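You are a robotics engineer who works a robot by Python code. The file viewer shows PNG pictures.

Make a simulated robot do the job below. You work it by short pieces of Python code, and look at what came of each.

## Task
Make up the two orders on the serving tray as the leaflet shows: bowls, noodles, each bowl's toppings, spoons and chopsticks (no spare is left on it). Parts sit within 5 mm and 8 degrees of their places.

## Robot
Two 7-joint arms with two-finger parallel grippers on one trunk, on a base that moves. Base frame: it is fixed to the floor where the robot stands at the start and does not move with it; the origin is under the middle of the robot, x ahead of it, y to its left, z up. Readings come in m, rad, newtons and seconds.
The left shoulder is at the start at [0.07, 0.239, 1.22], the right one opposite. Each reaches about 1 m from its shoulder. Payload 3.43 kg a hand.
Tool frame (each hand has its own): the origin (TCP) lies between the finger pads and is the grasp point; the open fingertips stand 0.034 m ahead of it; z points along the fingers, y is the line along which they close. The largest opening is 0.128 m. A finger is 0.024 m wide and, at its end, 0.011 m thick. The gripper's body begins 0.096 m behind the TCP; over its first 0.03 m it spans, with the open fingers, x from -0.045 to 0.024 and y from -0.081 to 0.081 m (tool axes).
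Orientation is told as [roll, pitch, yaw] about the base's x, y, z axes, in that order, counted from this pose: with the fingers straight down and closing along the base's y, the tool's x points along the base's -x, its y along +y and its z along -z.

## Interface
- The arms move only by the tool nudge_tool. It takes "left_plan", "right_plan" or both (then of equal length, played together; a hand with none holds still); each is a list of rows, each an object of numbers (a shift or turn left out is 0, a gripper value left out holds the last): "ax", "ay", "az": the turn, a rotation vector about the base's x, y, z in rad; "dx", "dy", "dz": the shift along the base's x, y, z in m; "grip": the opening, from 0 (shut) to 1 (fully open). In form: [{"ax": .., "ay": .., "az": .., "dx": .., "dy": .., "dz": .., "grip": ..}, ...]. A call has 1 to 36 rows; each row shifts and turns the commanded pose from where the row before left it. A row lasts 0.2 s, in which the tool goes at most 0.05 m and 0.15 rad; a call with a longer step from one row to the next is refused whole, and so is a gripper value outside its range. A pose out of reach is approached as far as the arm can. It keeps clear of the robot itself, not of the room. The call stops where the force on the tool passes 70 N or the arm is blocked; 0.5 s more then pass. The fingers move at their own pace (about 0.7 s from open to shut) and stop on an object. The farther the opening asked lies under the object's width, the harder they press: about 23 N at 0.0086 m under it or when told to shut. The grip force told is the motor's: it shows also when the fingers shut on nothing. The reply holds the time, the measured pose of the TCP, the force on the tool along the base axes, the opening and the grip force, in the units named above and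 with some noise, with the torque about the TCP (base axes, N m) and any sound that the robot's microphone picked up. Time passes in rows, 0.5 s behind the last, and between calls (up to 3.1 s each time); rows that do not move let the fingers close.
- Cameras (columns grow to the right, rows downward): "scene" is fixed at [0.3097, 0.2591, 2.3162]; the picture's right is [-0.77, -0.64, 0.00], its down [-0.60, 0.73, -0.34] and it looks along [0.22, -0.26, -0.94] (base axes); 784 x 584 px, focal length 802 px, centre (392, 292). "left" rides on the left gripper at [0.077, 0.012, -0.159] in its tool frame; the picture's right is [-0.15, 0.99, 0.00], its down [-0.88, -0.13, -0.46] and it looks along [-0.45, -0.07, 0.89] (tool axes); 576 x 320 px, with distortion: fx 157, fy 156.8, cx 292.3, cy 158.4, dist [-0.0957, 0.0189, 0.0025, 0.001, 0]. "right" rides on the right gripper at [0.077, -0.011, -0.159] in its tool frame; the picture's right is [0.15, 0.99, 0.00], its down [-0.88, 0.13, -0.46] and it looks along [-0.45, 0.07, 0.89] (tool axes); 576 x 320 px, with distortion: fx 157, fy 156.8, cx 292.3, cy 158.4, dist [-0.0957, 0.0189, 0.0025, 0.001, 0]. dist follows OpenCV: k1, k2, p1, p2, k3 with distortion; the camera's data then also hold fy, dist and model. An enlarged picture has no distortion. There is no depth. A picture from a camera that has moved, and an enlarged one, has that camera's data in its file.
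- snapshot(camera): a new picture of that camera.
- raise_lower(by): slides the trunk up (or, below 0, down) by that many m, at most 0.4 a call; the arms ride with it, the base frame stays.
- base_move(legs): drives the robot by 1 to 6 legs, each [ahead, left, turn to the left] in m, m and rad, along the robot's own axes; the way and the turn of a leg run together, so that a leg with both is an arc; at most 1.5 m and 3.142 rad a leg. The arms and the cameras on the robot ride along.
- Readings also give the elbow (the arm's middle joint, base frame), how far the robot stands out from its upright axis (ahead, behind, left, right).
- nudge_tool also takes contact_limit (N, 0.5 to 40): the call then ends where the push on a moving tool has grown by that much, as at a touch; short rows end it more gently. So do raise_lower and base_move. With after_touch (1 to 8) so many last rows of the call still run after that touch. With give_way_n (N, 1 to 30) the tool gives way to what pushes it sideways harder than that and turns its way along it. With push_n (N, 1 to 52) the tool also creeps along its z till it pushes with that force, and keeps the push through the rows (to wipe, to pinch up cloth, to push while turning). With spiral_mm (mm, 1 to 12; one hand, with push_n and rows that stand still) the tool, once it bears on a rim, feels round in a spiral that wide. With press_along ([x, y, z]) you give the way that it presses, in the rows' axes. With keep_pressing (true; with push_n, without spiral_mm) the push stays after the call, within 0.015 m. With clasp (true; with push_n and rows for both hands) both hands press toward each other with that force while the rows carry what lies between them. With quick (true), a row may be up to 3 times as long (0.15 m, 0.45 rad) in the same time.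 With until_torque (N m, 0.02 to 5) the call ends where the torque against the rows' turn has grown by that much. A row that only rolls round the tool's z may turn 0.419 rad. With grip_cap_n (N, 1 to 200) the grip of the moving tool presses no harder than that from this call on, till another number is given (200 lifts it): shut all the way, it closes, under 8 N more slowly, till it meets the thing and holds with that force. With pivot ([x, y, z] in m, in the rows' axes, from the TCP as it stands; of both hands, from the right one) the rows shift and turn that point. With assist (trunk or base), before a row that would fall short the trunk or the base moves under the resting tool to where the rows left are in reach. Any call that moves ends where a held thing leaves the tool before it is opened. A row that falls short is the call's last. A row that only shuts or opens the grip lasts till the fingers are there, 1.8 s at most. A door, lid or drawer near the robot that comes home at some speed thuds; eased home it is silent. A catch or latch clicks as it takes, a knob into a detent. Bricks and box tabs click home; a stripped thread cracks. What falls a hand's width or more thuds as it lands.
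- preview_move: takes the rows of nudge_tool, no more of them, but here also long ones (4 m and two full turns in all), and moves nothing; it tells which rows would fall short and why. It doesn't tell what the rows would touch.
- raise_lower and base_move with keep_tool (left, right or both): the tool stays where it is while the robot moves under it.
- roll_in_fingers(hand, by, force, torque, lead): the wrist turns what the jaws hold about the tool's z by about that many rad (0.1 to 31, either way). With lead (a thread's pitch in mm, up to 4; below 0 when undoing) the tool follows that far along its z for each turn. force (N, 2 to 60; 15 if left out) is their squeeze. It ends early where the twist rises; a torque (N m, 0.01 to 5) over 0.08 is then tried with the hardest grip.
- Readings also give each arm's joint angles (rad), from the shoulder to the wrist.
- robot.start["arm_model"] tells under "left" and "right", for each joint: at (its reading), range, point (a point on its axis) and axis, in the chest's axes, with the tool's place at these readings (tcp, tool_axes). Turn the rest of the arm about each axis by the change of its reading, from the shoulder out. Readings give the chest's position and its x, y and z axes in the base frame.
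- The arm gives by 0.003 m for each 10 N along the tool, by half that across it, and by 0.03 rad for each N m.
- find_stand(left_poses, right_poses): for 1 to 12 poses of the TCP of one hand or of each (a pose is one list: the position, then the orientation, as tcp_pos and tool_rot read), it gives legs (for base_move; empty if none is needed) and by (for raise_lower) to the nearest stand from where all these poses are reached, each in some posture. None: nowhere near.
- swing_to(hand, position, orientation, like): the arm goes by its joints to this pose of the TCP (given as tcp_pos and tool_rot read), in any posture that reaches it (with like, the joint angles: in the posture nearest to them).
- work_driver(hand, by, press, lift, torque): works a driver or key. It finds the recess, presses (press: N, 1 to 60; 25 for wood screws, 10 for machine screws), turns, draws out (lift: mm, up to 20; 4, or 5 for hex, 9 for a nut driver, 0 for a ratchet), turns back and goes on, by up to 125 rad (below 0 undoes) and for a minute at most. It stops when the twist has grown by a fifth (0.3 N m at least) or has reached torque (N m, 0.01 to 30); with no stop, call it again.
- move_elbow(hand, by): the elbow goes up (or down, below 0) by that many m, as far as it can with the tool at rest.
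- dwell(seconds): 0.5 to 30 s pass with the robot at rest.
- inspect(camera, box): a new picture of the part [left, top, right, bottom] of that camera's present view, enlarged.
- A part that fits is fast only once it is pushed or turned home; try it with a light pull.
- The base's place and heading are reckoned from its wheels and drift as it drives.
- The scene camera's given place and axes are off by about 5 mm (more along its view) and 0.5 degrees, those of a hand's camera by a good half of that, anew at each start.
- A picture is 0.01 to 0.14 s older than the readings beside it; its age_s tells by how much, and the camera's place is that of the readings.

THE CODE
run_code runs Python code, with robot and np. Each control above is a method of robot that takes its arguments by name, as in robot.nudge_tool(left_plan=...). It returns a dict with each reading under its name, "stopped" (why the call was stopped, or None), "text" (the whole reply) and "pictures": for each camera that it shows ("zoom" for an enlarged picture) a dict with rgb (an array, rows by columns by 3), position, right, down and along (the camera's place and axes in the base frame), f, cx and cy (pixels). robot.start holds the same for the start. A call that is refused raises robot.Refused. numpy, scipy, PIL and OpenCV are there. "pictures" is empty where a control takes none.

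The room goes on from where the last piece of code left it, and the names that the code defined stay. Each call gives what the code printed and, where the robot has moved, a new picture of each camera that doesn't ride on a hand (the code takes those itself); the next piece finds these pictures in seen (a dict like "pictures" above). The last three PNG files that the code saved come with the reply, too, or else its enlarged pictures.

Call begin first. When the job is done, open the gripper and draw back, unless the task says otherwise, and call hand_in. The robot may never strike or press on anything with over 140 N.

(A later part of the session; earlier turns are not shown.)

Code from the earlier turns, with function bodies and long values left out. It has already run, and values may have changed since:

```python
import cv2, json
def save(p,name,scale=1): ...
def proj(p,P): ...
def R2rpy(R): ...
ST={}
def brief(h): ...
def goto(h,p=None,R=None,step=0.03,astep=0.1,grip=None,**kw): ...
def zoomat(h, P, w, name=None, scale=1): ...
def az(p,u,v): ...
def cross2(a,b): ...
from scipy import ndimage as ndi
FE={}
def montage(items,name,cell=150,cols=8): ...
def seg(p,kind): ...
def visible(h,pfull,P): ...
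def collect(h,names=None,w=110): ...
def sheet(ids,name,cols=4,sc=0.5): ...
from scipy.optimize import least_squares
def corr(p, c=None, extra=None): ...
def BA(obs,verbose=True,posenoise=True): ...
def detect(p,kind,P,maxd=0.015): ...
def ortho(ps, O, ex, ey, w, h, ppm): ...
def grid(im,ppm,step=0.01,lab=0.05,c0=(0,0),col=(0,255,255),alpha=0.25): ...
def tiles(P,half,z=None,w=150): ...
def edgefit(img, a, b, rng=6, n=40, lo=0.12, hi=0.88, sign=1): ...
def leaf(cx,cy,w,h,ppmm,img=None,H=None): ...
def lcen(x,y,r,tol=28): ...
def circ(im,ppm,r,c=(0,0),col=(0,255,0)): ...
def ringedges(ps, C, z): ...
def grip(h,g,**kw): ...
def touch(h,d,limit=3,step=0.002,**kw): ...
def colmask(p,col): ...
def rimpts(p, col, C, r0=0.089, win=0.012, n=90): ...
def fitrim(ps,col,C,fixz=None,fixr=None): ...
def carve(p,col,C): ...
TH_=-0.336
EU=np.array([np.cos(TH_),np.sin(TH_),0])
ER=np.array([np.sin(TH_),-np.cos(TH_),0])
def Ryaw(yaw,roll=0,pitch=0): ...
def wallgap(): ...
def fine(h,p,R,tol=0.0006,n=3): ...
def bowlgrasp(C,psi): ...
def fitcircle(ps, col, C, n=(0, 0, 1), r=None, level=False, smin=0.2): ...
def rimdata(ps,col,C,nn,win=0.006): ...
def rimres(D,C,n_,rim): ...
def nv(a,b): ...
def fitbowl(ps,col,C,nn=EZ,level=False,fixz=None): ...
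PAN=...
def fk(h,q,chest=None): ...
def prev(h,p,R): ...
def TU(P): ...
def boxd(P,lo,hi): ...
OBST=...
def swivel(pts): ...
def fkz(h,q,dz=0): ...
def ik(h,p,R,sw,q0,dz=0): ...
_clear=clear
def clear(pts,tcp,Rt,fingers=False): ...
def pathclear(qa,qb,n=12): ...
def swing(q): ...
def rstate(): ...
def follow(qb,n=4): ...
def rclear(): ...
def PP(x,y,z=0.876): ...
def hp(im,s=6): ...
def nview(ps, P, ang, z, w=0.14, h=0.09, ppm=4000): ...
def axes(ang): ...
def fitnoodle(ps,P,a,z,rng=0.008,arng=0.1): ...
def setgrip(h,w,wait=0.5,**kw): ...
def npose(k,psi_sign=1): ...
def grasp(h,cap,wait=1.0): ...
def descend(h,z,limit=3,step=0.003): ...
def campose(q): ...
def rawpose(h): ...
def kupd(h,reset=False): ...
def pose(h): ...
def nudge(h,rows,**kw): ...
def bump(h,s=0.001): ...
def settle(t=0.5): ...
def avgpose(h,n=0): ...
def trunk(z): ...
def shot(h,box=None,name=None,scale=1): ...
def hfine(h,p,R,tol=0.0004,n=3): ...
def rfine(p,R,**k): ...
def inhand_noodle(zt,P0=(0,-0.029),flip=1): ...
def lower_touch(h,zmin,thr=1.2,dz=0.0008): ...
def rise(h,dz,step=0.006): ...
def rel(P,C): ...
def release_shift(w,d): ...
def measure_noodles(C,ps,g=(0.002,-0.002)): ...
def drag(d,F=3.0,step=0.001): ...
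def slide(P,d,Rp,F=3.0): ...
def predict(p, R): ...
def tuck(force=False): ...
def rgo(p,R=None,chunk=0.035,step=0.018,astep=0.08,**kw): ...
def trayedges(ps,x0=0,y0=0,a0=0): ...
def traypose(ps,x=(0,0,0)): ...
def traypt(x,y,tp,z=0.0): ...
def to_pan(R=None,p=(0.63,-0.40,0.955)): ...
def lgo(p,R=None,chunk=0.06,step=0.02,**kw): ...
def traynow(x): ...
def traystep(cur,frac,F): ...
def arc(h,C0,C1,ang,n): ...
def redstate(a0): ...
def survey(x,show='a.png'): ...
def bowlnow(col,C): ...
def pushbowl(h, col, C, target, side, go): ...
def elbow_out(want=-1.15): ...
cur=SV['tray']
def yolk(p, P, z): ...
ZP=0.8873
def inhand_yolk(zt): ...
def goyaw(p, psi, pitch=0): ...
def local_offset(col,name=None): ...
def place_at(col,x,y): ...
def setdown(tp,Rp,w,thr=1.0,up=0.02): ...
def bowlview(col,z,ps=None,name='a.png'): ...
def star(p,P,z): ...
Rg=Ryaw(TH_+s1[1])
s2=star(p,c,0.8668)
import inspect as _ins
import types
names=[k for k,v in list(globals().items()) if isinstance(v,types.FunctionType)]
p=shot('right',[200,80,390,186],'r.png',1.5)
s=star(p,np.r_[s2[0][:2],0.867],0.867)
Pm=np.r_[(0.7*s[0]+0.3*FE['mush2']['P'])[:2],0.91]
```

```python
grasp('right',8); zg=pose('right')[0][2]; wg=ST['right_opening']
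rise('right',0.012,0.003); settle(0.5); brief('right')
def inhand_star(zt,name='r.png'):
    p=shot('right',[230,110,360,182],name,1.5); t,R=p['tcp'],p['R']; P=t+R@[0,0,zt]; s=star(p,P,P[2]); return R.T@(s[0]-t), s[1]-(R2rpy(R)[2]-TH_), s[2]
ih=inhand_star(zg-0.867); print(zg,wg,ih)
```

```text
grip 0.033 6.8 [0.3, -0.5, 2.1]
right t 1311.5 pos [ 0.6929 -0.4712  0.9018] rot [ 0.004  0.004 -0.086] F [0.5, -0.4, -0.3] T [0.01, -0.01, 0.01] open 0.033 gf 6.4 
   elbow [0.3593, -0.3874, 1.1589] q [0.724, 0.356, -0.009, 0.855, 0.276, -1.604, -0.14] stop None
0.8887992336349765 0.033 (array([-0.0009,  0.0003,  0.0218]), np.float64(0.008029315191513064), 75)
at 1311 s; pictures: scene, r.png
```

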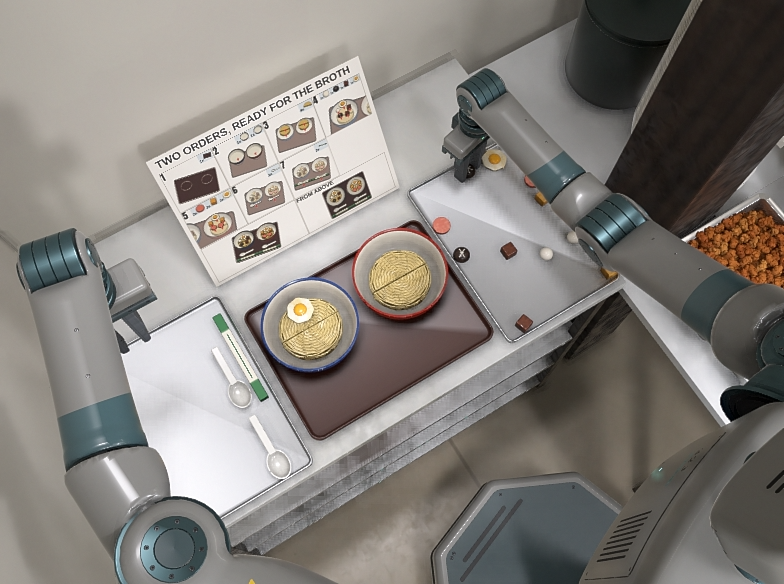

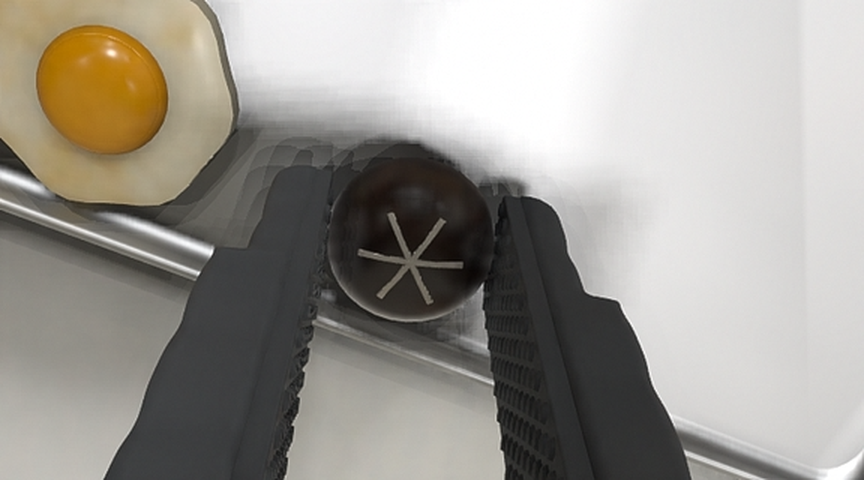

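```python
t,R=pose('right'); rgo([t[0]-0.01,t[1]+0.01,0.945],R); 
Rp=Ryaw(TH_+cur[2]-ih[1])
rgo([0.67,-0.40,0.975],Rp); rstate()
goyaw([0.68,-0.2,0.975],TH_+cur[2]-ih[1]); trunk(1.39); rstate()
zr=0.925+(zg-ZP)
tp=place_at('blue',-21.7,-30); tp=tp-Rp@np.r_[ih[0][:2],0]; tp[2]=zr; print(tp)
rgo([0.68,-0.10,0.975],Rp); rgo(np.r_[tp[:2],0.975],Rp); rstate()
rgo(tp+[0,0,0.02],Rp,step=0.008); rfine(tp+[0,0,0.008],Rp)
o=local_offset('blue','r.png'); print(inhand_star(zg-0.867,'r2.png'))
```

```text
q [ 0.637  0.265  0.04   1.281  0.199 -1.929  0.22 ] swivel -1.37 {'post': 0.154, 'counter': 0.145, 'cont': 0.328, 'table': 0.01, 'bin': 0.3}
   q [ 0.719  0.157 -0.342  1.395  0.384 -2.023  0.684] swivel -1.22 {'post': 0.218, 'counter': 0.172, 'cont': 0.39, 'table': 0.009, 'bin': 0.389}
[0.6892 0.0188 0.9265]
   q [ 0.824 -0.188 -0.471  1.11   0.232 -1.909  0.881] swivel -1.34 {'post': 0.335, 'counter': 0.32, 'cont': 0.483, 'table': 0.008, 'bin': 0.533}
  err mm [ 0.  -0.  -0.3] rad [0.    0.001 0.   ]
  bowl [0.3 1. ] (array([82]), np.float64(0.314))
   far [0. 1.] 0.41
   near [-0.3  1. ] 0.29
  offset [0.3 1. ]
(array([-0.0008,  0.0003,  0.0218]), np.float64(0.006677917546676515), 113)
at 1336 s; pictures: scene, r.png, r2.png
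```

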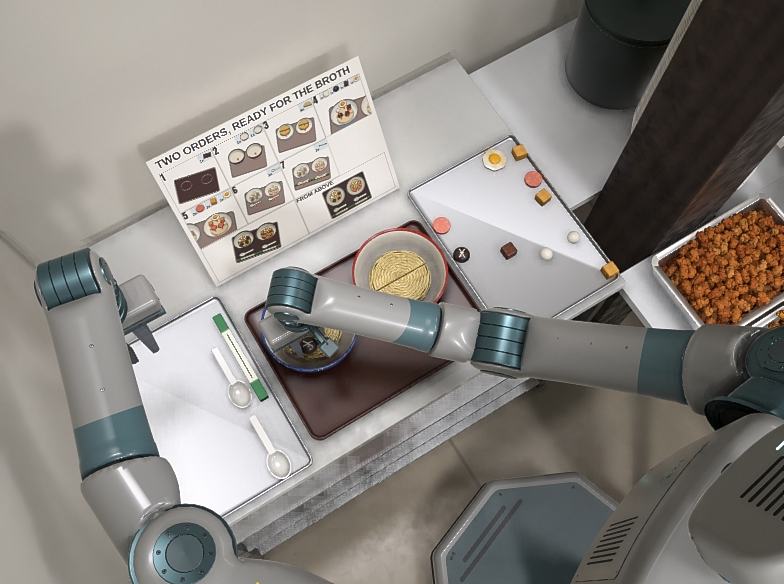

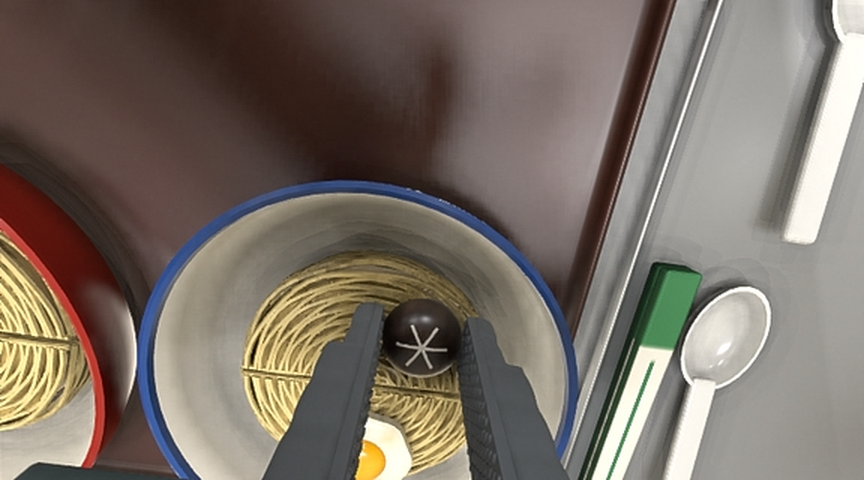

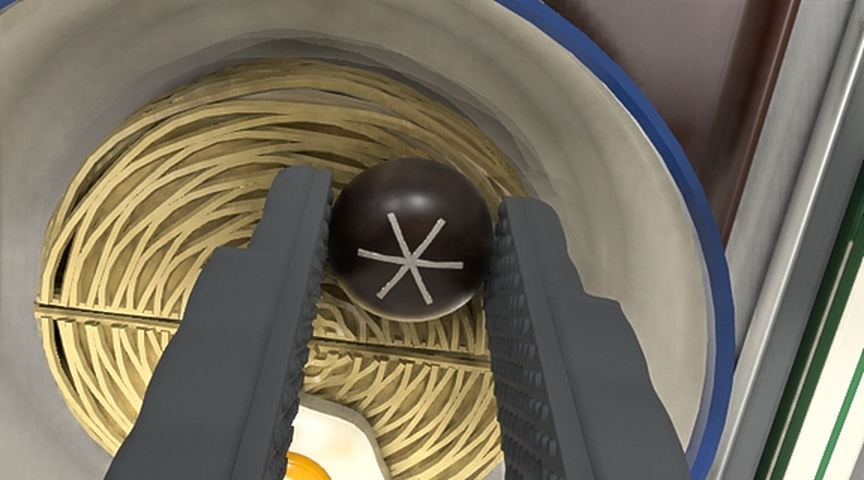

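```python
setdown(tp+o*0.8,Rp,wg+0.007)
shot('right',[170,50,420,189],'r.png',1.5)
rise('right',0.03)
PAN2={k:zoomat('scene',FE[k]['P'],131) for k in ('tofu1','tofu2','beef2','ham1','egg2')}
print({k:np.round(v['P'],4) for k,v in FE.items()})
ims=[grid(ortho(PAN2[k],np.r_[FE[k]['P'][:2],0.877],ER,EU,0.06,0.06,6000),6000,alpha=0.12) for k in('tofu1','tofu2','beef2')]
save(np.hstack(ims),'a.png')
```

```text
err mm [ 0.  -0.1  0.4] rad [-0.002 -0.003  0.001]
   z 0.9273 F -0.4   z 0.9264 F 0.4   z 0.9257 F -0.2   z 0.9253 F 1.3
{'egg1': array([ 0.7139, -0.4   ,  0.8627]), 'egg2': array([ 0.6679, -0.5332,  0.8633]), 'mush1': array([ 0.5903, -0.3209,  0.8664]), 'mush2': array([ 0.6925, -0.4711,  0.8676]), 'ham1': array([ 0.66  , -0.3453,  0.8585]), 'ham2': array([ 0.5789, -0.548 ,  0.8589]), 'beef1': array([ 0.4085, -0.2797,  0.8646]), 'beef2': array([ 0.5222, -0.3845,  0.8651]), 'tofu1': array([ 0.5383, -0.5236,  0.8659]), 'tofu2': array([ 0.6367, -0.5773,  0.8649]), 'tofu3': array([ 0.3414, -0.4853,  0.86  ]), 'pk1': array([0.8555, 0.0863, 0.8682]), 'pk2': array([0.7111, 0.1354, 0.8691])}
at 1352 s; pictures: scene, r.png, a.png
```

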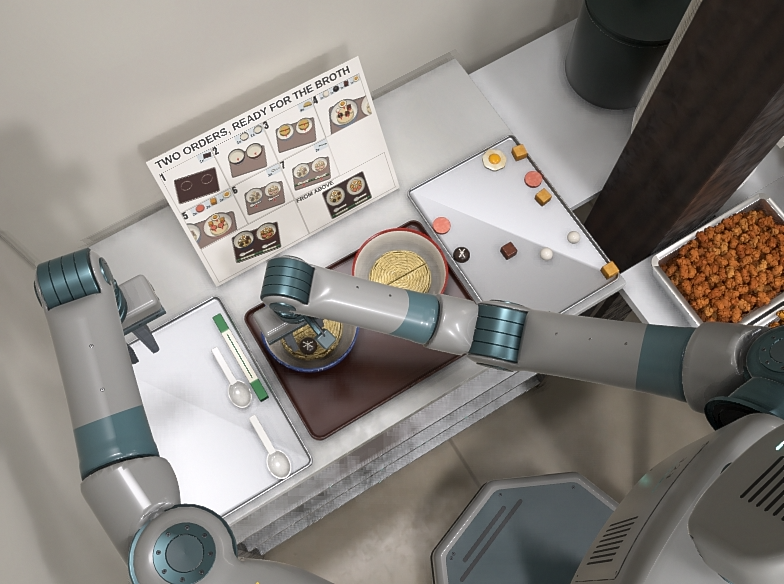

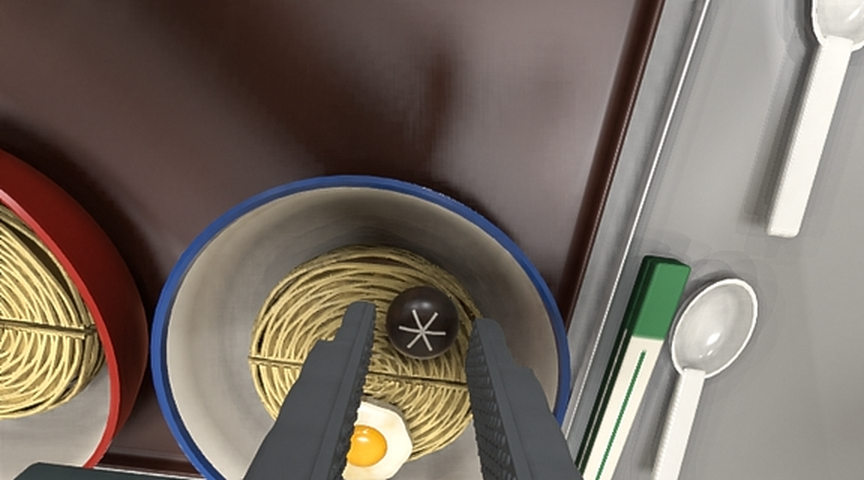

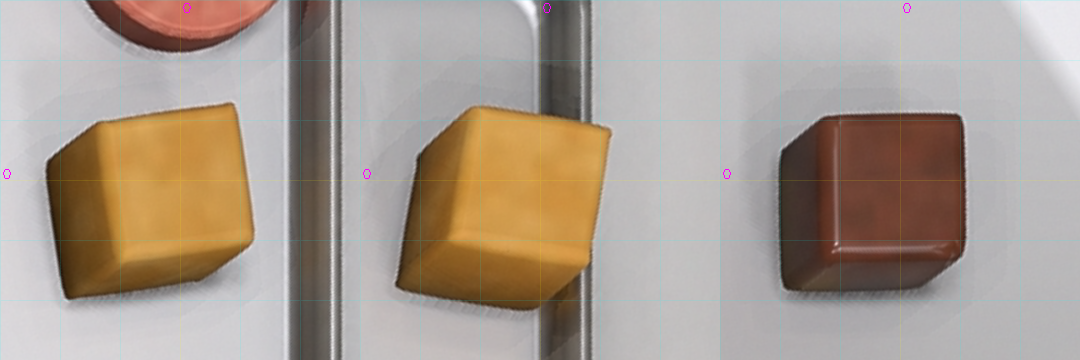

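```python
def cubehull(p,x,zb,a=0.024,rr=0.0018,hh=None):
    hh=hh or a; c,s=np.cos(x[2]),np.sin(x[2]); b=a/2-rr
    P=np.array([[x[0]+c*i*b-s*j*b,x[1]+s*i*b+c*j*b,z] for i in(-1,1) for j in(-1,1) for z in(zb+rr,zb+hh-rr)])
    uv=proj(p,P); sc=p['f']/((P.mean(0)-p['position'])@p['along'])
    return cv2.convexHull(uv.astype(np.float32))[:,0].astype(float),sc
def sdist(H,pts):
    A=H;B=np.roll(H,-1,0); d=B-A; t=np.clip(((pts[:,None]-A)*d).sum(2)/(d*d).sum(1),0,1); D=np.linalg.norm(pts[:,None]-A-t[...,None]*d,axis=2).min(1)
    cr=d[None,:,0]*(pts[:,None,1]-A[None,:,1])-d[None,:,1]*(pts[:,None,0]-A[None,:,0]); ins=(cr>0).all(1)|(cr<0).all(1)
    return np.where(ins,-D,D)
def cubecont(p,kind,P):
    rgb=cv2.GaussianBlur(p['rgb'],(0,0),0.8); hsv=cv2.cvtColor(rgb,cv2.COLOR_RGB2HSV).astype(float); H=hsv[...,0]*2;S=hsv[...,1]/255;V=hsv[...,2]/255
    if kind=='tofu': m=(S>0.5)&(H>20)&(H<42)
    elif kind=='beef': m=((S>0.25)&((H<24)|(H>345))&(V<0.7))
    elif kind=='beefd': m=((S>0.25)&((H<24)|(H>345))&(V<0.7))|(V<0.25)
    m=cv2.morphologyEx(m.astype(np.uint8),cv2.MORPH_CLOSE,np.ones((5,5))); m=ndi.binary_fill_holes(cv2.morphologyEx(m,cv2.MORPH_OPEN,np.ones((3,3)))>0)
    lab,n=ndi.label(m); u=proj(corr(p),P)[0]; cs=np.array(ndi.center_of_mass(m,lab,range(1,n+1)))[:,::-1]; ar=np.bincount(lab.ravel())[1:]
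    i=np.argmin(np.linalg.norm(cs-u,axis=1)+1e4*(ar<150))+1
    c=max(cv2.findContours((lab==i).astype(np.uint8),0,1)[0],key=len)[:,0].astype(float)+0.5
    return c
def fitcube(p,kind,P,zb,a0=None,a=0.024,show=None):
    q=corr(p); c=cubecont(p,kind,np.r_[P[:2],zb+0.012]); c=c[::max(1,len(c)//120)]
    def res(x):
        H,sc=cubehull(q,[P[0]+x[0]/1000,P[1]+x[1]/1000,x[2]],zb,a); return ((sdist(H,c)+0.5)/sc-0.0018)*1000-x[3]
    ss=[least_squares(lambda x:np.r_[res(x),x[3]*2],[0,0,t,0],loss='cauchy',f_scale=0.3) for t in ([a0] if a0 is not None else TH_+np.arange(-0.6,0.7,0.3))]
    s=min(ss,key=lambda s:s.cost); x=s.x; ang=(x[2]-TH_+np.pi/4)%(np.pi/2)-np.pi/4
    C=np.array([P[0]+x[0]/1000,P[1]+x[1]/1000,zb])
    if show:
        im=p['rgb'].copy(); H,sc=cubehull(q,[C[0],C[1],x[2]],zb,a,rr=0.0005); cv2.polylines(im,[np.round((H-.5)*16).astype(np.int32)],True,(0,255,0),1,cv2.LINE_AA,4)
        for u in c: im[int(u[1]),int(u[0])]=(0,0,255)
        save(im,show,1.5)
    return C,round(float(ang),3),round(float(x[3]),2),round(float(np.median(np.abs(s.fun))),2)
CU={}
for k in('tofu1','tofu2','beef2'):
    CU[k]=fitcube(PAN2[k],k[:4].replace('beef','beefd'),FE[k]['P'],0.853,show='a.png'); print(k,CU[k])
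for p in PAN:
    u=proj(corr(p),FE['beef1']['P'])[0]
    if 60<u[0]<p['rgb'].shape[1]-60 and 60<u[1]<p['rgb'].shape[0]-60:
        CU['beef1']=fitcube(p,'beefd',FE['beef1']['P'],0.853,show='b.png'); print('beef1',CU['beef1'])
q0=np.array(ST['right_joint angles'])
for nm,P in [('beef1',FE['beef1']['P']),('beef2',FE['beef2']['P']),('ball1',[0.463,-0.426]),('tofu1',FE['tofu1']['P']),('ham2',FE['ham2']['P']),('tofu2',FE['tofu2']['P'])]:
    for z in(0.895,0.95):
      for tz in (1.392,1.45):
        o_=[]
        for sw in(-1.4,-1.1,-0.8,-0.5):
            q,e=ik('right',np.r_[P[:2],z],Ryaw(TH_),sw,q0,tz-1.392); c=clear(*fkz('right',q,tz-1.392)); o_.append('sw%.1f e%.3f q6 %.2f post %.3f cnt %.3f'%(sw,e,q[5],c['post'],c['counter']))
        print(nm,z,tz,' | '.join(o_))
```

```text
tofu1 (array([ 0.5383, -0.5235,  0.853 ]), 0.004, -0.44, 0.41)
tofu2 (array([ 0.6368, -0.5773,  0.853 ]), -0.294, -0.16, 0.68)
beef2 (array([ 0.5221, -0.3844,  0.853 ]), -0.001, -0.43, 0.18)
beef1 (array([ 0.4085, -0.2797,  0.853 ]), 0.311, 0.74, 0.59)
beef1 0.895 1.392 sw-1.4 e0.014 q6 -2.00 post 0.152 cnt -0.018 | sw-1.1 e0.005 q6 -2.00 post 0.147 cnt -0.015 | sw-0.8 e0.000 q6 -1.94 post 0.118 cnt 0.005 | sw-0.5 e0.000 q6 -1.75 post 0.053 cnt 0.064
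beef1 0.895 1.45 sw-1.4 e0.000 q6 -1.99 post 0.226 cnt 0.058 | sw-1.1 e0.000 q6 -1.92 post 0.207 cnt 0.022 | sw-0.8 e0.000 q6 -1.80 post 0.140 cnt 0.053 | sw-0.5 e0.000 q6 -1.63 post 0.073 cnt 0.105
beef1 0.95 1.392 sw-1.4 e0.021 q6 -2.00 post 0.076 cnt 0.033 | sw-1.1 e0.012 q6 -2.00 post 0.073 cnt 0.035 | sw-0.8 e0.003 q6 -2.00 post 0.070 cnt 0.037 | sw-0.5 e0.000 q6 -1.85 post 0.030 cnt 0.083
beef1 0.95 1.45 sw-1.4 e0.014 q6 -2.00 post 0.157 cnt 0.038 | sw-1.1 e0.005 q6 -2.00 post 0.151 cnt 0.041 | sw-0.8 e0.000 q6 -1.93 post 0.119 cnt 0.063 | sw-0.5 e0.000 q6 -1.74 post 0.055 cnt 0.121
beef2 0.895 1.392 sw-1.4 e0.008 q6 -2.00 post 0.131 cnt 0.005 | sw-1.1 e0.000 q6 -1.99 post 0.119 cnt 0.003 | sw-0.8 e0.000 q6 -1.85 post 0.062 cnt 0.032 | sw-0.5 e0.000 q6 -1.67 post 0.016 cnt 0.088
beef2 0.895 1.45 sw-1.4 e0.000 q6 -1.91 post 0.164 cnt 0.077 | sw-1.1 e0.000 q6 -1.84 post 0.136 cnt 0.049 | sw-0.8 e0.000 q6 -1.72 post 0.080 cnt 0.076 | sw-0.5 e0.000 q6 -1.56 post 0.030 cnt 0.126
beef2 0.95 1.392 sw-1.4 e0.016 q6 -2.00 post 0.056 cnt 0.035 | sw-1.1 e0.007 q6 -2.00 post 0.054 cnt 0.037 | sw-0.8 e0.000 q6 -1.96 post 0.042 cnt 0.049 | sw-0.5 e0.000 q6 -1.76 post -0.000 cnt 0.110
beef2 0.95 1.45 sw-1.4 e0.007 q6 -2.00 post 0.136 cnt 0.055 | sw-1.1 e0.000 q6 -1.98 post 0.120 cnt 0.056 | sw-0.8 e0.000 q6 -1.84 post 0.063 cnt 0.089 | sw-0.5 e0.000 q6 -1.67 post 0.016 cnt 0.145
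ball1 0.895 1.392 sw-1.4 e0.011 q6 -2.00 post 0.105 cnt -0.016 | sw-1.1 e0.002 q6 -2.00 post 0.103 cnt -0.013 | sw-0.8 e0.000 q6 -1.88 post 0.072 cnt 0.022 | sw-0.5 e0.000 q6 -1.70 post 0.036 cnt 0.080
ball1 0.895 1.45 sw-1.4 e0.000 q6 -1.94 post 0.105 cnt 0.055 | sw-1.1 e0.000 q6 -1.87 post 0.105 cnt 0.032 | sw-0.8 e0.000 q6 -1.75 post 0.082 cnt 0.067 | sw-0.5 e0.000 q6 -1.59 post 0.046 cnt 0.104
ball1 0.95 1.392 sw-1.4 e0.018 q6 -2.00 post 0.063 cnt 0.034 | sw-1.1 e0.009 q6 -2.00 post 0.062 cnt 0.036 | sw-0.8 e0.000 q6 -2.00 post 0.061 cnt 0.038 | sw-0.5 e0.000 q6 -1.79 post 0.027 cnt 0.101
ball1 0.95 1.45 sw-1.4 e0.010 q6 -2.00 post 0.105 cnt 0.040 | sw-1.1 e0.001 q6 -2.00 post 0.105 cnt 0.043 | sw-0.8 e0.000 q6 -1.88 post 0.072 cnt 0.079 | sw-0.5 e0.000 q6 -1.69 post 0.037 cnt 0.134
tofu1 0.895 1.392 sw-1.4 e0.000 q6 -1.97 post 0.038 cnt 0.029 | sw-1.1 e0.000 q6 -1.90 post 0.038 cnt 0.020 | sw-0.8 e0.000 q6 -1.78 post 0.020 cnt 0.057 | sw-0.5 e0.000 q6 -1.61 post -0.015 cnt 0.106
tofu1 0.895 1.45 sw-1.4 e0.000 q6 -1.82 post 0.038 cnt 0.073 | sw-1.1 e0.000 q6 -1.76 post 0.038 cnt 0.069 | sw-0.8 e0.000 q6 -1.65 post 0.031 cnt 0.100 | sw-0.5 e0.000 q6 -1.50 post -0.002 cnt 0.144
tofu1 0.95 1.392 sw-1.4 e0.011 q6 -2.00 post 0.038 cnt 0.039 | sw-1.1 e0.002 q6 -2.00 post 0.038 cnt 0.041 | sw-0.8 e0.000 q6 -1.89 post 0.009 cnt 0.074 | sw-0.5 e0.000 q6 -1.71 post -0.026 cnt 0.128
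tofu1 0.95 1.45 sw-1.4 e0.000 q6 -1.96 post 0.038 cnt 0.076 | sw-1.1 e0.000 q6 -1.89 post 0.038 cnt 0.078 | sw-0.8 e0.000 q6 -1.77 post 0.020 cnt 0.114 | sw-0.5 e0.000 q6 -1.61 post -0.014 cnt 0.163
ham2 0.895 1.392 sw-1.4 e0.000 q6 -1.88 post 0.029 cnt 0.049 | sw-1.1 e0.000 q6 -1.82 post 0.029 cnt 0.046 | sw-0.8 e0.000 q6 -1.71 post 0.013 cnt 0.077 | sw-0.5 e0.000 q6 -1.57 post -0.015 cnt 0.121
ham2 0.895 1.45 sw-1.4 e0.000 q6 -1.73 post 0.029 cnt 0.096 | sw-1.1 e0.000 q6 -1.68 post 0.029 cnt 0.096 | sw-0.8 e0.000 q6 -1.58 post 0.025 cnt 0.122 | sw-0.5 e0.000 q6 -1.46 post -0.005 cnt 0.160
ham2 0.95 1.392 sw-1.4 e0.003 q6 -2.00 post 0.029 cnt 0.051 | sw-1.1 e0.000 q6 -1.95 post 0.029 cnt 0.058 | sw-0.8 e0.000 q6 -1.83 post -0.000 cnt 0.094 | sw-0.5 e0.000 q6 -1.66 post -0.028 cnt 0.143
ham2 0.95 1.45 sw-1.4 e0.000 q6 -1.88 post 0.029 cnt 0.100 | sw-1.1 e0.000 q6 -1.82 post 0.029 cnt 0.103 | sw-0.8 e0.000 q6 -1.71 post 0.014 cnt 0.135 | sw-0.5 e0.000 q6 -1.56 post -0.015 cnt 0.178
tofu2 0.895 1.392 sw-1.4 e0.000 q6 -1.73 post 0.055 cnt 0.095 | sw-1.1 e0.000 q6 -1.68 post 0.041 cnt 0.096 | sw-0.8 e0.000 q6 -1.60 post 0.005 cnt 0.117 | sw-0.5 e0.000 q6 -1.48 post -0.024 cnt 0.149
tofu2 0.895 1.45 sw-1.4 e0.000 q6 -1.55 post 0.055 cnt 0.152 | sw-1.1 e0.000 q6 -1.52 post 0.054 cnt 0.153 | sw-0.8 e0.000 q6 -1.45 post 0.025 cnt 0.168 | sw-0.5 e0.000 q6 -1.36 post 0.002 cnt 0.191
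tofu2 0.95 1.392 sw-1.4 e0.000 q6 -1.87 post 0.055 cnt 0.101 | sw-1.1 e0.000 q6 -1.81 post 0.030 cnt 0.105 | sw-0.8 e0.000 q6 -1.72 post -0.010 cnt 0.131 | sw-0.5 e0.000 q6 -1.59 post -0.042 cnt 0.169
tofu2 0.95 1.45 sw-1.4 e0.000 q6 -1.72 post 0.055 cnt 0.150 | sw-1.1 e0.000 q6 -1.67 post 0.041 cnt 0.153 | sw-0.8 e0.000 q6 -1.59 post 0.006 cnt 0.174 | sw-0.5 e0.000 q6 -1.48 post -0.023 cnt 0.206
at 1352 s; pictures: a.png, b.png
```

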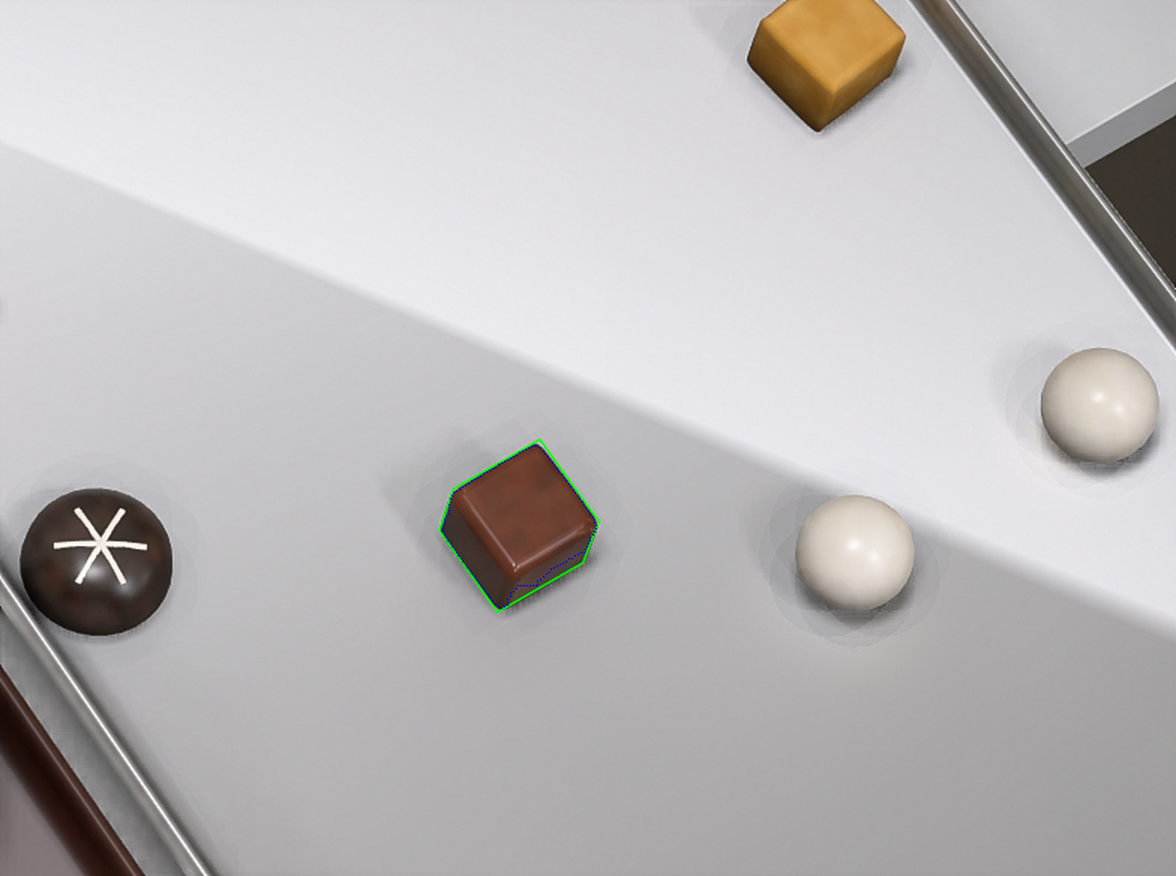

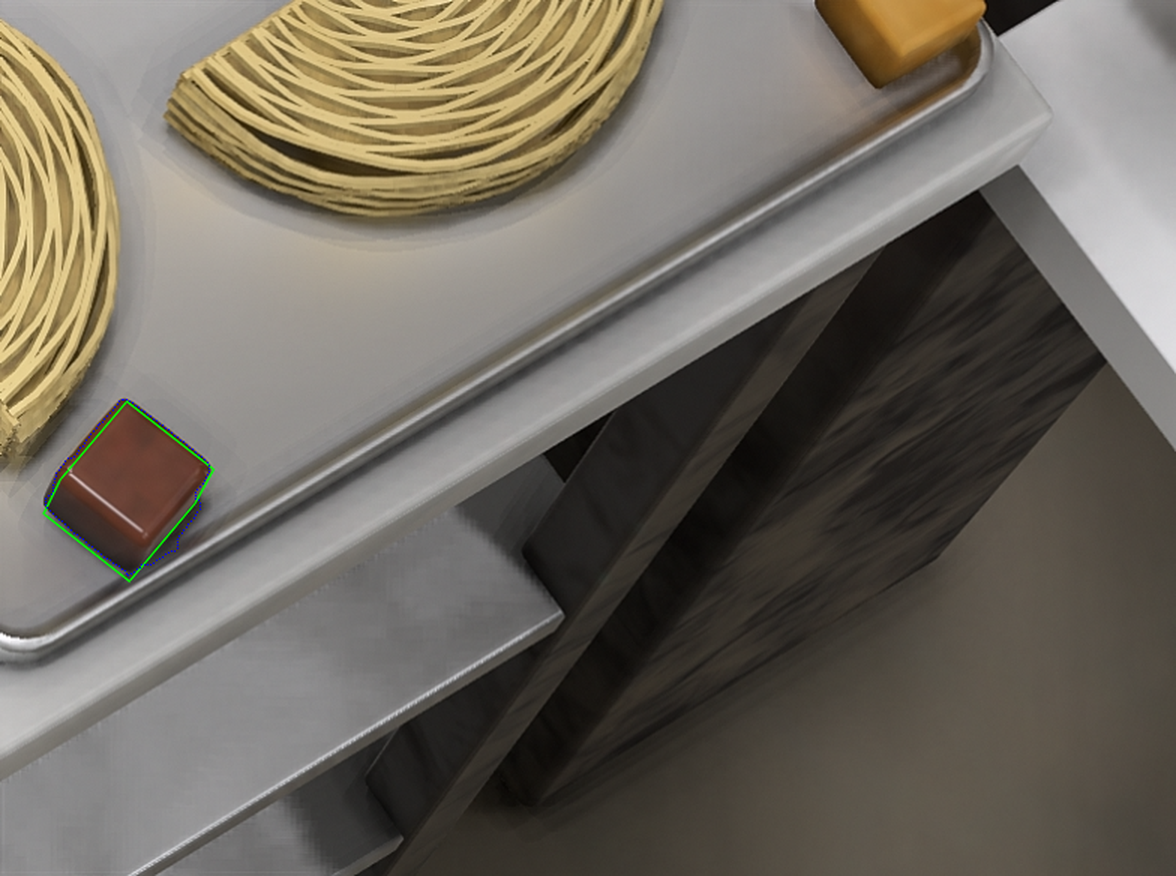

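```python
def cubehull(p,x,zb,a=0.024,rr=0.0018,hh=None):
    hh=hh or a; c,s=np.cos(x[2]),np.sin(x[2]); b=a/2-rr
    P=np.array([[x[0]+c*i*b-s*j*b,x[1]+s*i*b+c*j*b,z] for i in(-1,1) for j in(-1,1) for z in(zb+rr,zb+hh-rr)])
    uv=proj(p,P); sc=p['f']/((P.mean(0)-p['position'])@p['along'])
    return uv[cv2.convexHull(uv.astype(np.float32),returnPoints=False)[:,0]],sc
for k in('tofu1','tofu2','beef2'):
    CU[k]=fitcube(PAN2[k],k[:4].replace('beef','beefd'),FE[k]['P'],0.853,show='a.png' if k=='tofu1' else None); print(k,CU[k])
for p in PAN:
    u=proj(corr(p),FE['beef1']['P'])[0]
    if 60<u[0]<p['rgb'].shape[1]-60 and 60<u[1]<p['rgb'].shape[0]-60:
        CU['beef1']=fitcube(p,'beefd',FE['beef1']['P'],0.853,show='b.png'); print('beef1',CU['beef1'])
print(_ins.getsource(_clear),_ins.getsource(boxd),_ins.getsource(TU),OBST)
for k in FE: print(k,TU(FE[k]['P']))
```

```text
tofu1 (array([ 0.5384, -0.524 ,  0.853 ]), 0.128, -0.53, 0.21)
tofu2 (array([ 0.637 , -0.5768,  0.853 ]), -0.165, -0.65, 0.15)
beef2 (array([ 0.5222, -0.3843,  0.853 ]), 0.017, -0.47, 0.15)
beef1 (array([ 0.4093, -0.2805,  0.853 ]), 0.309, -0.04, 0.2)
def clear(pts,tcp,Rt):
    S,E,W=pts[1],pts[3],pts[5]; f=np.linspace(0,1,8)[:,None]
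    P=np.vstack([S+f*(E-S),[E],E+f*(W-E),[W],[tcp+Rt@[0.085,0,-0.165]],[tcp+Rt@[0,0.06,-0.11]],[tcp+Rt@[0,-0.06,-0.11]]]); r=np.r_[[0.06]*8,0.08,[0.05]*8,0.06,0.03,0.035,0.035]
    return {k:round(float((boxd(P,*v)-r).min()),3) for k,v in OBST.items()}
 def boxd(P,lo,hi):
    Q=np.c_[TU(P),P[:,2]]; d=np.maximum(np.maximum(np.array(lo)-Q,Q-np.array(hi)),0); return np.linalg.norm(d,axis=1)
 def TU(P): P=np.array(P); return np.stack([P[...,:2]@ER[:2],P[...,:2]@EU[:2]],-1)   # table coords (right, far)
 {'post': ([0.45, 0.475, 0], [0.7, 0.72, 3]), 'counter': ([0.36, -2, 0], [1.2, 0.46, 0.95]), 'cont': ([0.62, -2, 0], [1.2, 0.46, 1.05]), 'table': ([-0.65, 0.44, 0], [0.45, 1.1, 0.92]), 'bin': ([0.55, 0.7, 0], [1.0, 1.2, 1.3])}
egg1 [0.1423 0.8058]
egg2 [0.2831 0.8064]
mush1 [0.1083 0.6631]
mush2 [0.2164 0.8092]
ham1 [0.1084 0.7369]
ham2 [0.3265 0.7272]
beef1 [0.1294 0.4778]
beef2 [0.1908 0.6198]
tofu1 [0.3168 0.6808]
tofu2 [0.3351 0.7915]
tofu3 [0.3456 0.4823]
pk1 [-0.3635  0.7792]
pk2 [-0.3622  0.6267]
at 1352 s; pictures: a.png, b.png
```

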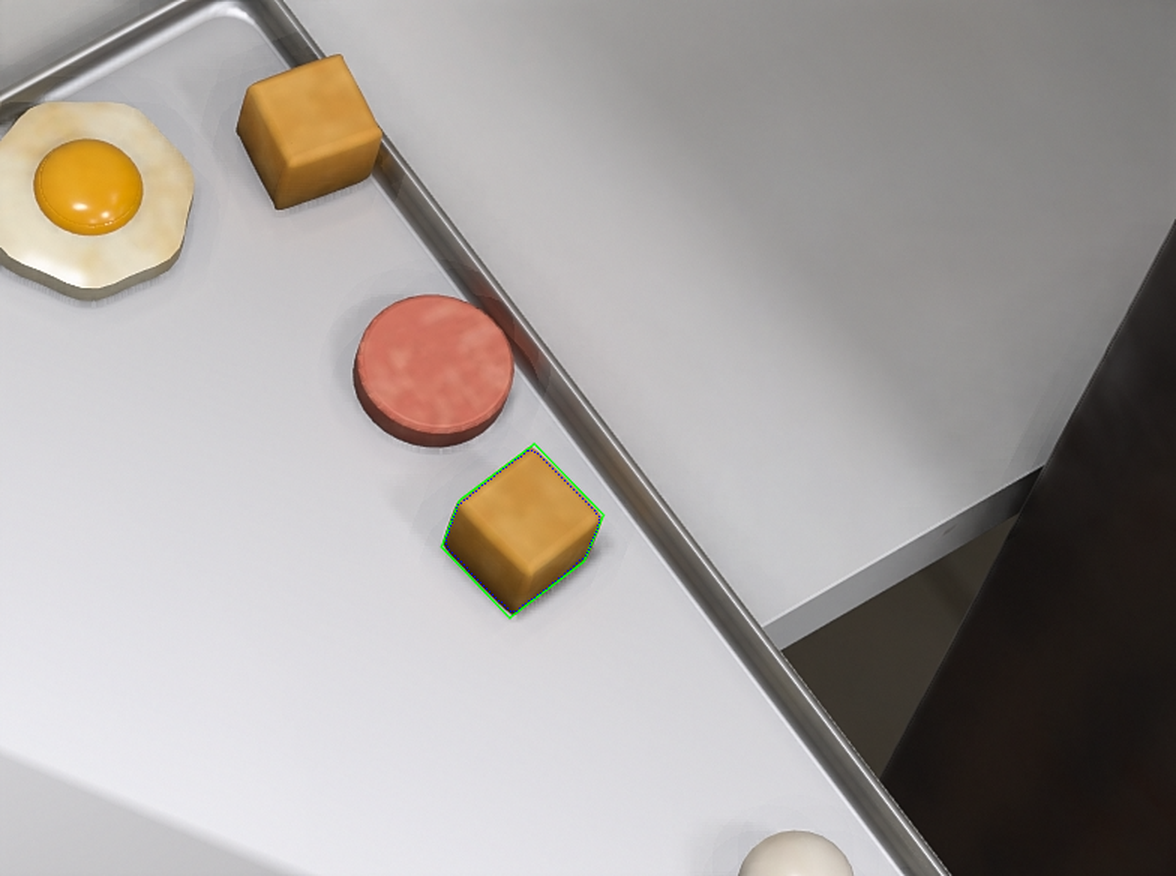

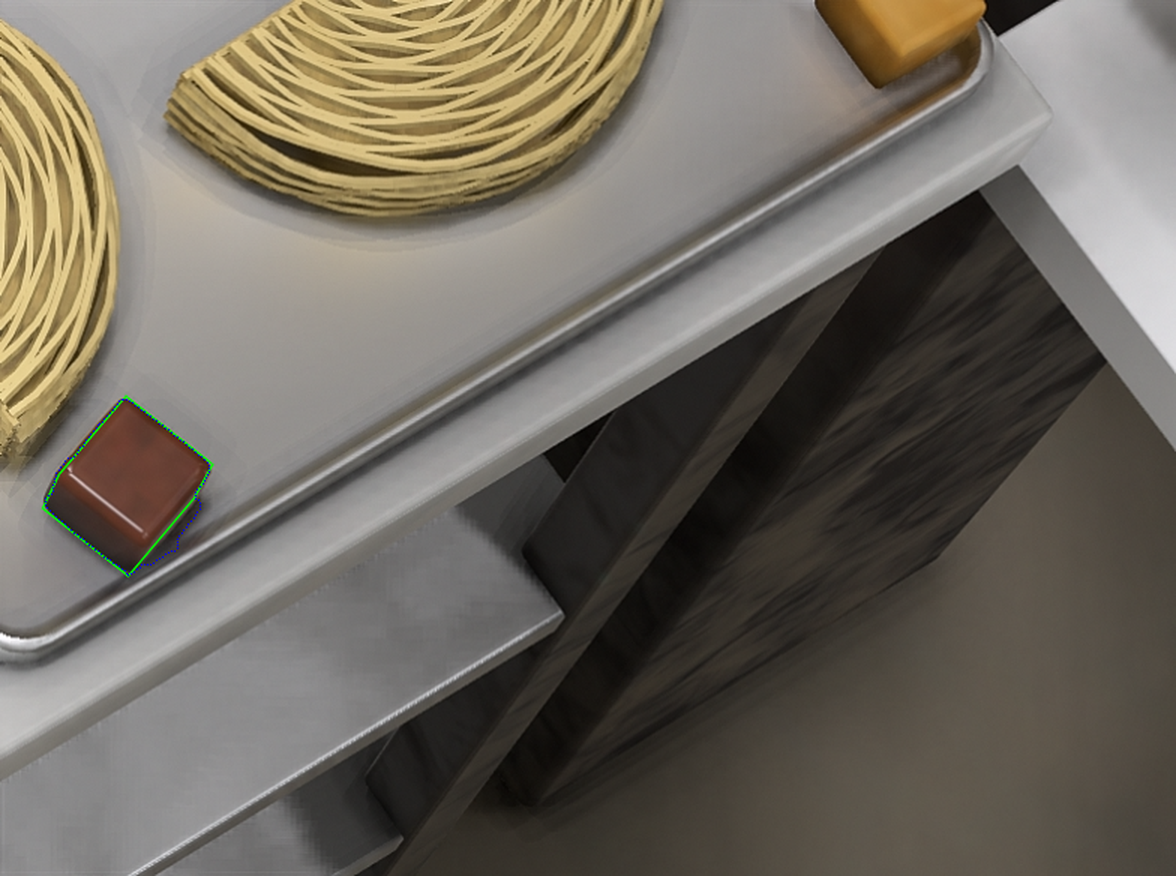

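```python
Rg=Ryaw(TH_+CU['beef2'][1]); to_pan(Rg,(0.62,-0.39,0.95)); trunk(1.455)
bowlview('blue',0.9)
setgrip('right',0.036)
Pc=CU['beef2'][0]
rgo([0.57,-0.385,0.935],Rg); rstate(); rgo(np.r_[Pc[:2],0.92],Rg); rstate(); rfine(np.r_[Pc[:2],0.92],Rg)
p=shot('right',[220,100,370,183],'r.png',1.5); f=fitcube(p,'beef',Pc,0.853,TH_+CU['beef2'][1],a=0.023,show='r.png'); print(f,rel(f[0],Pc))
```

```text
q [ 0.595  0.354 -0.251  1.435  0.468 -1.932  0.529] swivel -1.11 {'post': 0.124, 'counter': 0.123, 'cont': 0.296, 'table': 0.01, 'bin': 0.322}
   q [ 0.506  0.452 -0.215  1.454  0.518 -1.869  0.464] swivel -1.02 {'post': 0.083, 'counter': 0.096, 'cont': 0.246, 'table': -0.015, 'bin': 0.293}
   q [ 0.361  0.468 -0.187  1.587  0.52  -1.857  0.499] swivel -0.99 {'post': 0.087, 'counter': 0.079, 'cont': 0.221, 'table': -0.015, 'bin': 0.282}
   q [ 0.237  0.487 -0.157  1.707  0.527 -1.85   0.527] swivel -0.96 {'post': 0.103, 'counter': 0.062, 'cont': 0.196, 'table': -0.015, 'bin': 0.277}
  err mm [-0.3  0.4 -0.2] rad [-0.002  0.001 -0.001]
(array([ 0.5225, -0.3834,  0.853 ]), -0.007, 0.53, 0.24) [-1.  -0.1]
at 1376 s; pictures: scene, a.png, r.png
```

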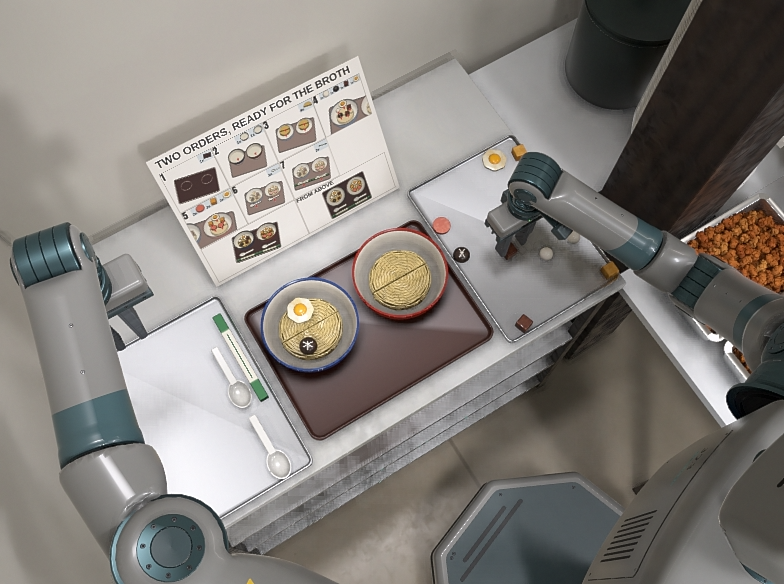

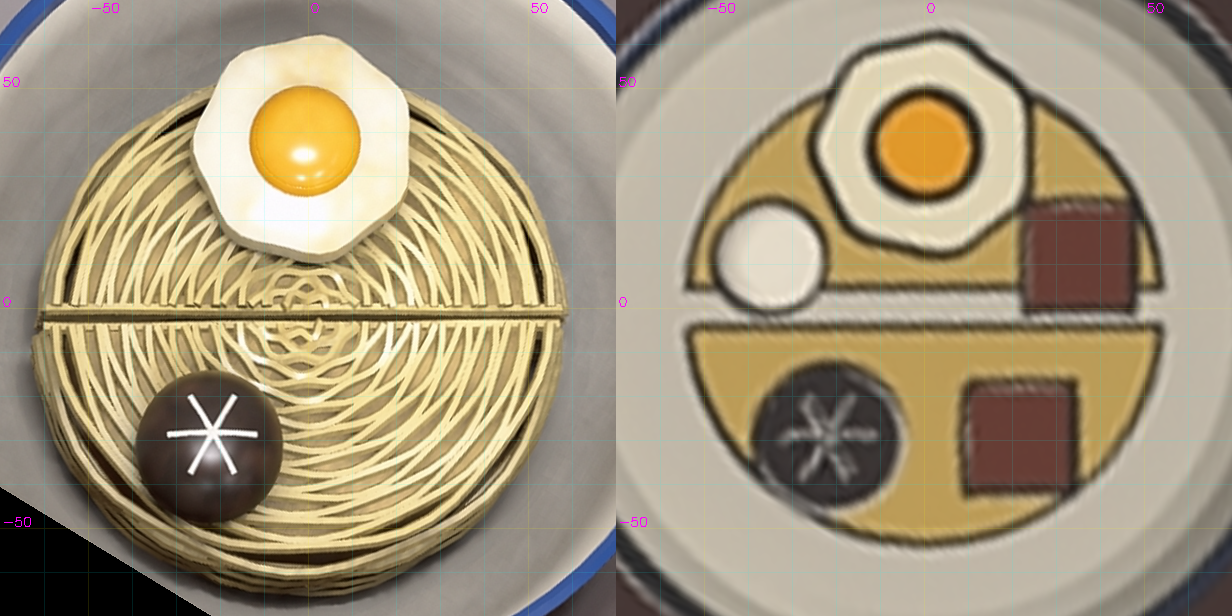

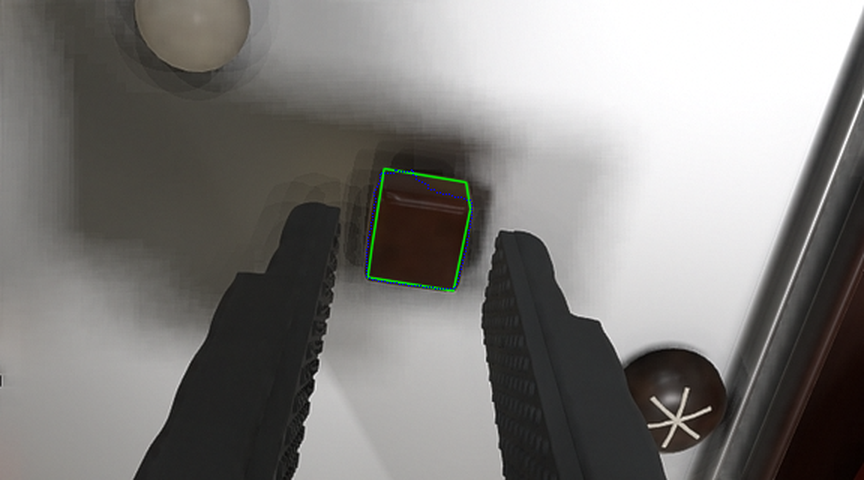

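```python
def pickcube(Pc,Rg,kind,hz=0.011):
    rfine(np.r_[Pc[:2],0.915],Rg,n=2)
    descend('right',ZP+hz,3,0.003); rfine(np.r_[Pc[:2],ZP+hz],Rg,n=2)
    grasp('right',8); zg=pose('right')[0][2]; wg=ST['right_opening']
    rise('right',0.012,0.003); settle(0.5); brief('right')
    return zg,wg
def inhand_cube(kind,zg,name='r.png'):
    p=shot('right',[230,110,360,182],None); t,R=p['tcp'],p['R']; P=t+R@[0,0,zg-0.853]
    f=fitcube(p,kind,P,P[2],R2rpy(R)[2],a=0.0235,show=name); d=R.T@(f[0]-t); a=(f[1]+TH_-R2rpy(R)[2]+np.pi/4)%(np.pi/2)-np.pi/4
    print('in hand',np.round(d*1000,1),round(a,3),f[2:]); return d,a
Pc2=(f[0]*0.7+Pc*0.3); Rg=Ryaw(TH_+0.008)
zg,wg=pickcube(Pc2,Rg,'beef'); ih=inhand_cube('beef',zg)
```

```text
err mm [ 0.1 -0.1 -0. ] rad [ 0.002 -0.001  0.003]
  err mm [ 0.  -0.2  0. ] rad [ 0.001 -0.001  0.002]
  grip 0.0235 6.7 [0.9, 0.0, -0.3]
right t 1383.1 pos [ 0.5225 -0.3828  0.9103] rot [ 0.003  0.002 -0.327] F [-0.4, -0.2, 0.8] T [-0.01, -0.04, -0.05] open 0.0235 gf 6.5 
   elbow [0.1889, -0.4341, 1.092] q [0.23, 0.483, -0.155, 1.689, 0.524, -1.826, 0.525] stop None
in hand [-0.1  0.3 45.1] 0.002 (0.22, 0.2)
at 1383 s; pictures: scene, r.png
```

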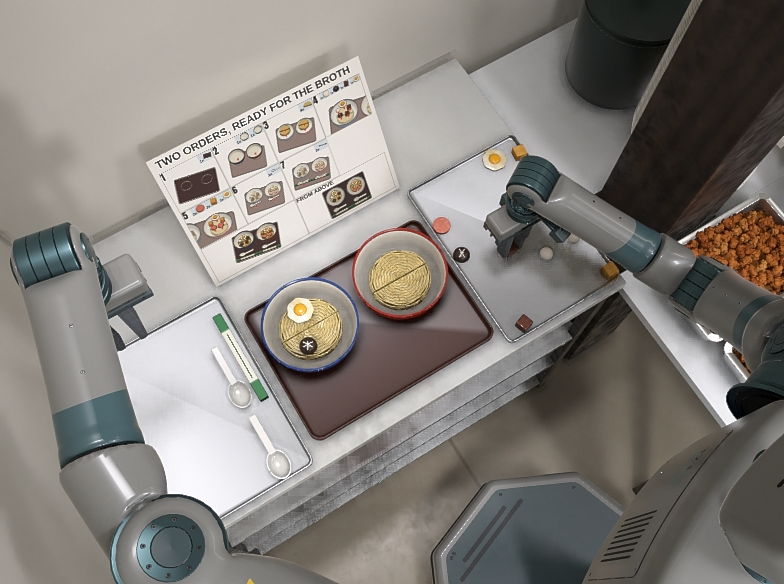

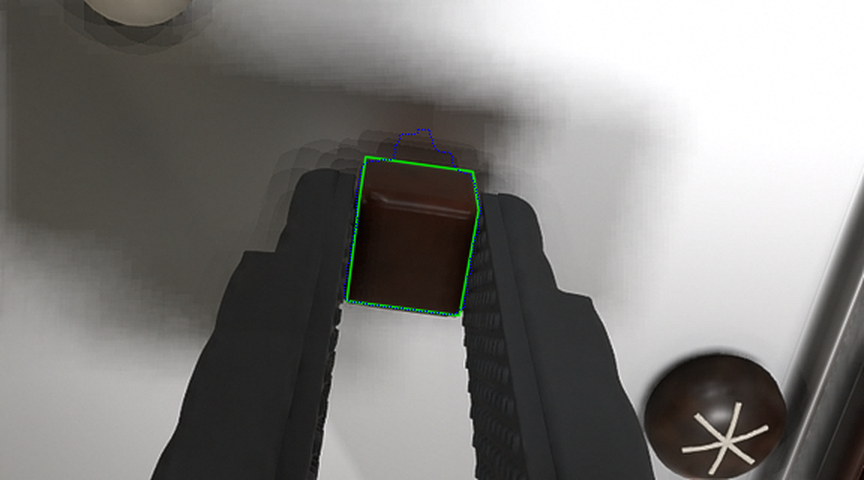

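```python
def carry(col,x,y,zg,d,psi,zc=0.985,via=((0.60,-0.39,0.945),)):
    Rp=Ryaw(psi); R=pose('right')[1]
    for v in via: rgo(v,R)
    goyaw([0.67,-0.36,zc],psi); rstate()
    tp=place_at(col,x,y); tp=tp-Rp@np.r_[d[:2],0]; tp[2]=0.925+(zg-ZP)
    if col=='blue':
        rgo([0.68,-0.2,zc],Rp); trunk(1.40); rgo([0.68,-0.10,zc],Rp)
    rgo(np.r_[tp[:2],zc],Rp); rstate()
    rgo(tp+[0,0,0.022],Rp,step=0.008); rfine(tp+[0,0,0.010],Rp)
    o=local_offset(col,'r.png')
    return tp,Rp,o
rise('right',0.015)
tp,Rp,o=carry('blue',21.7,-30,zg,ih[0],TH_+cur[2]-ih[1]); ih2=inhand_cube('beef',zg,'r2.png')
```

```text
q [ 0.641  0.384 -0.258  1.318  0.48  -1.869  0.478] swivel -1.08 {'post': 0.114, 'counter': 0.145, 'cont': 0.296, 'table': 0.018, 'bin': 0.307}
   q [ 0.778 -0.11  -0.473  1.243  0.274 -1.976  0.866] swivel -1.31 {'post': 0.321, 'counter': 0.285, 'cont': 0.48, 'table': 0.019, 'bin': 0.501}
  err mm [-0.3 -0.   0.1] rad [-0. -0. -0.]
  bowl [0.1 1.1] (array([73]), np.float64(0.178))
   far [0.3 0.7] 0.27
   near [0.3 0.7] 0.17
  offset [0.1 1.1]
in hand [-0.   0.4 45.1] -0.001 (0.18, 0.15)
at 1407 s; pictures: scene, r.png, r2.png
```

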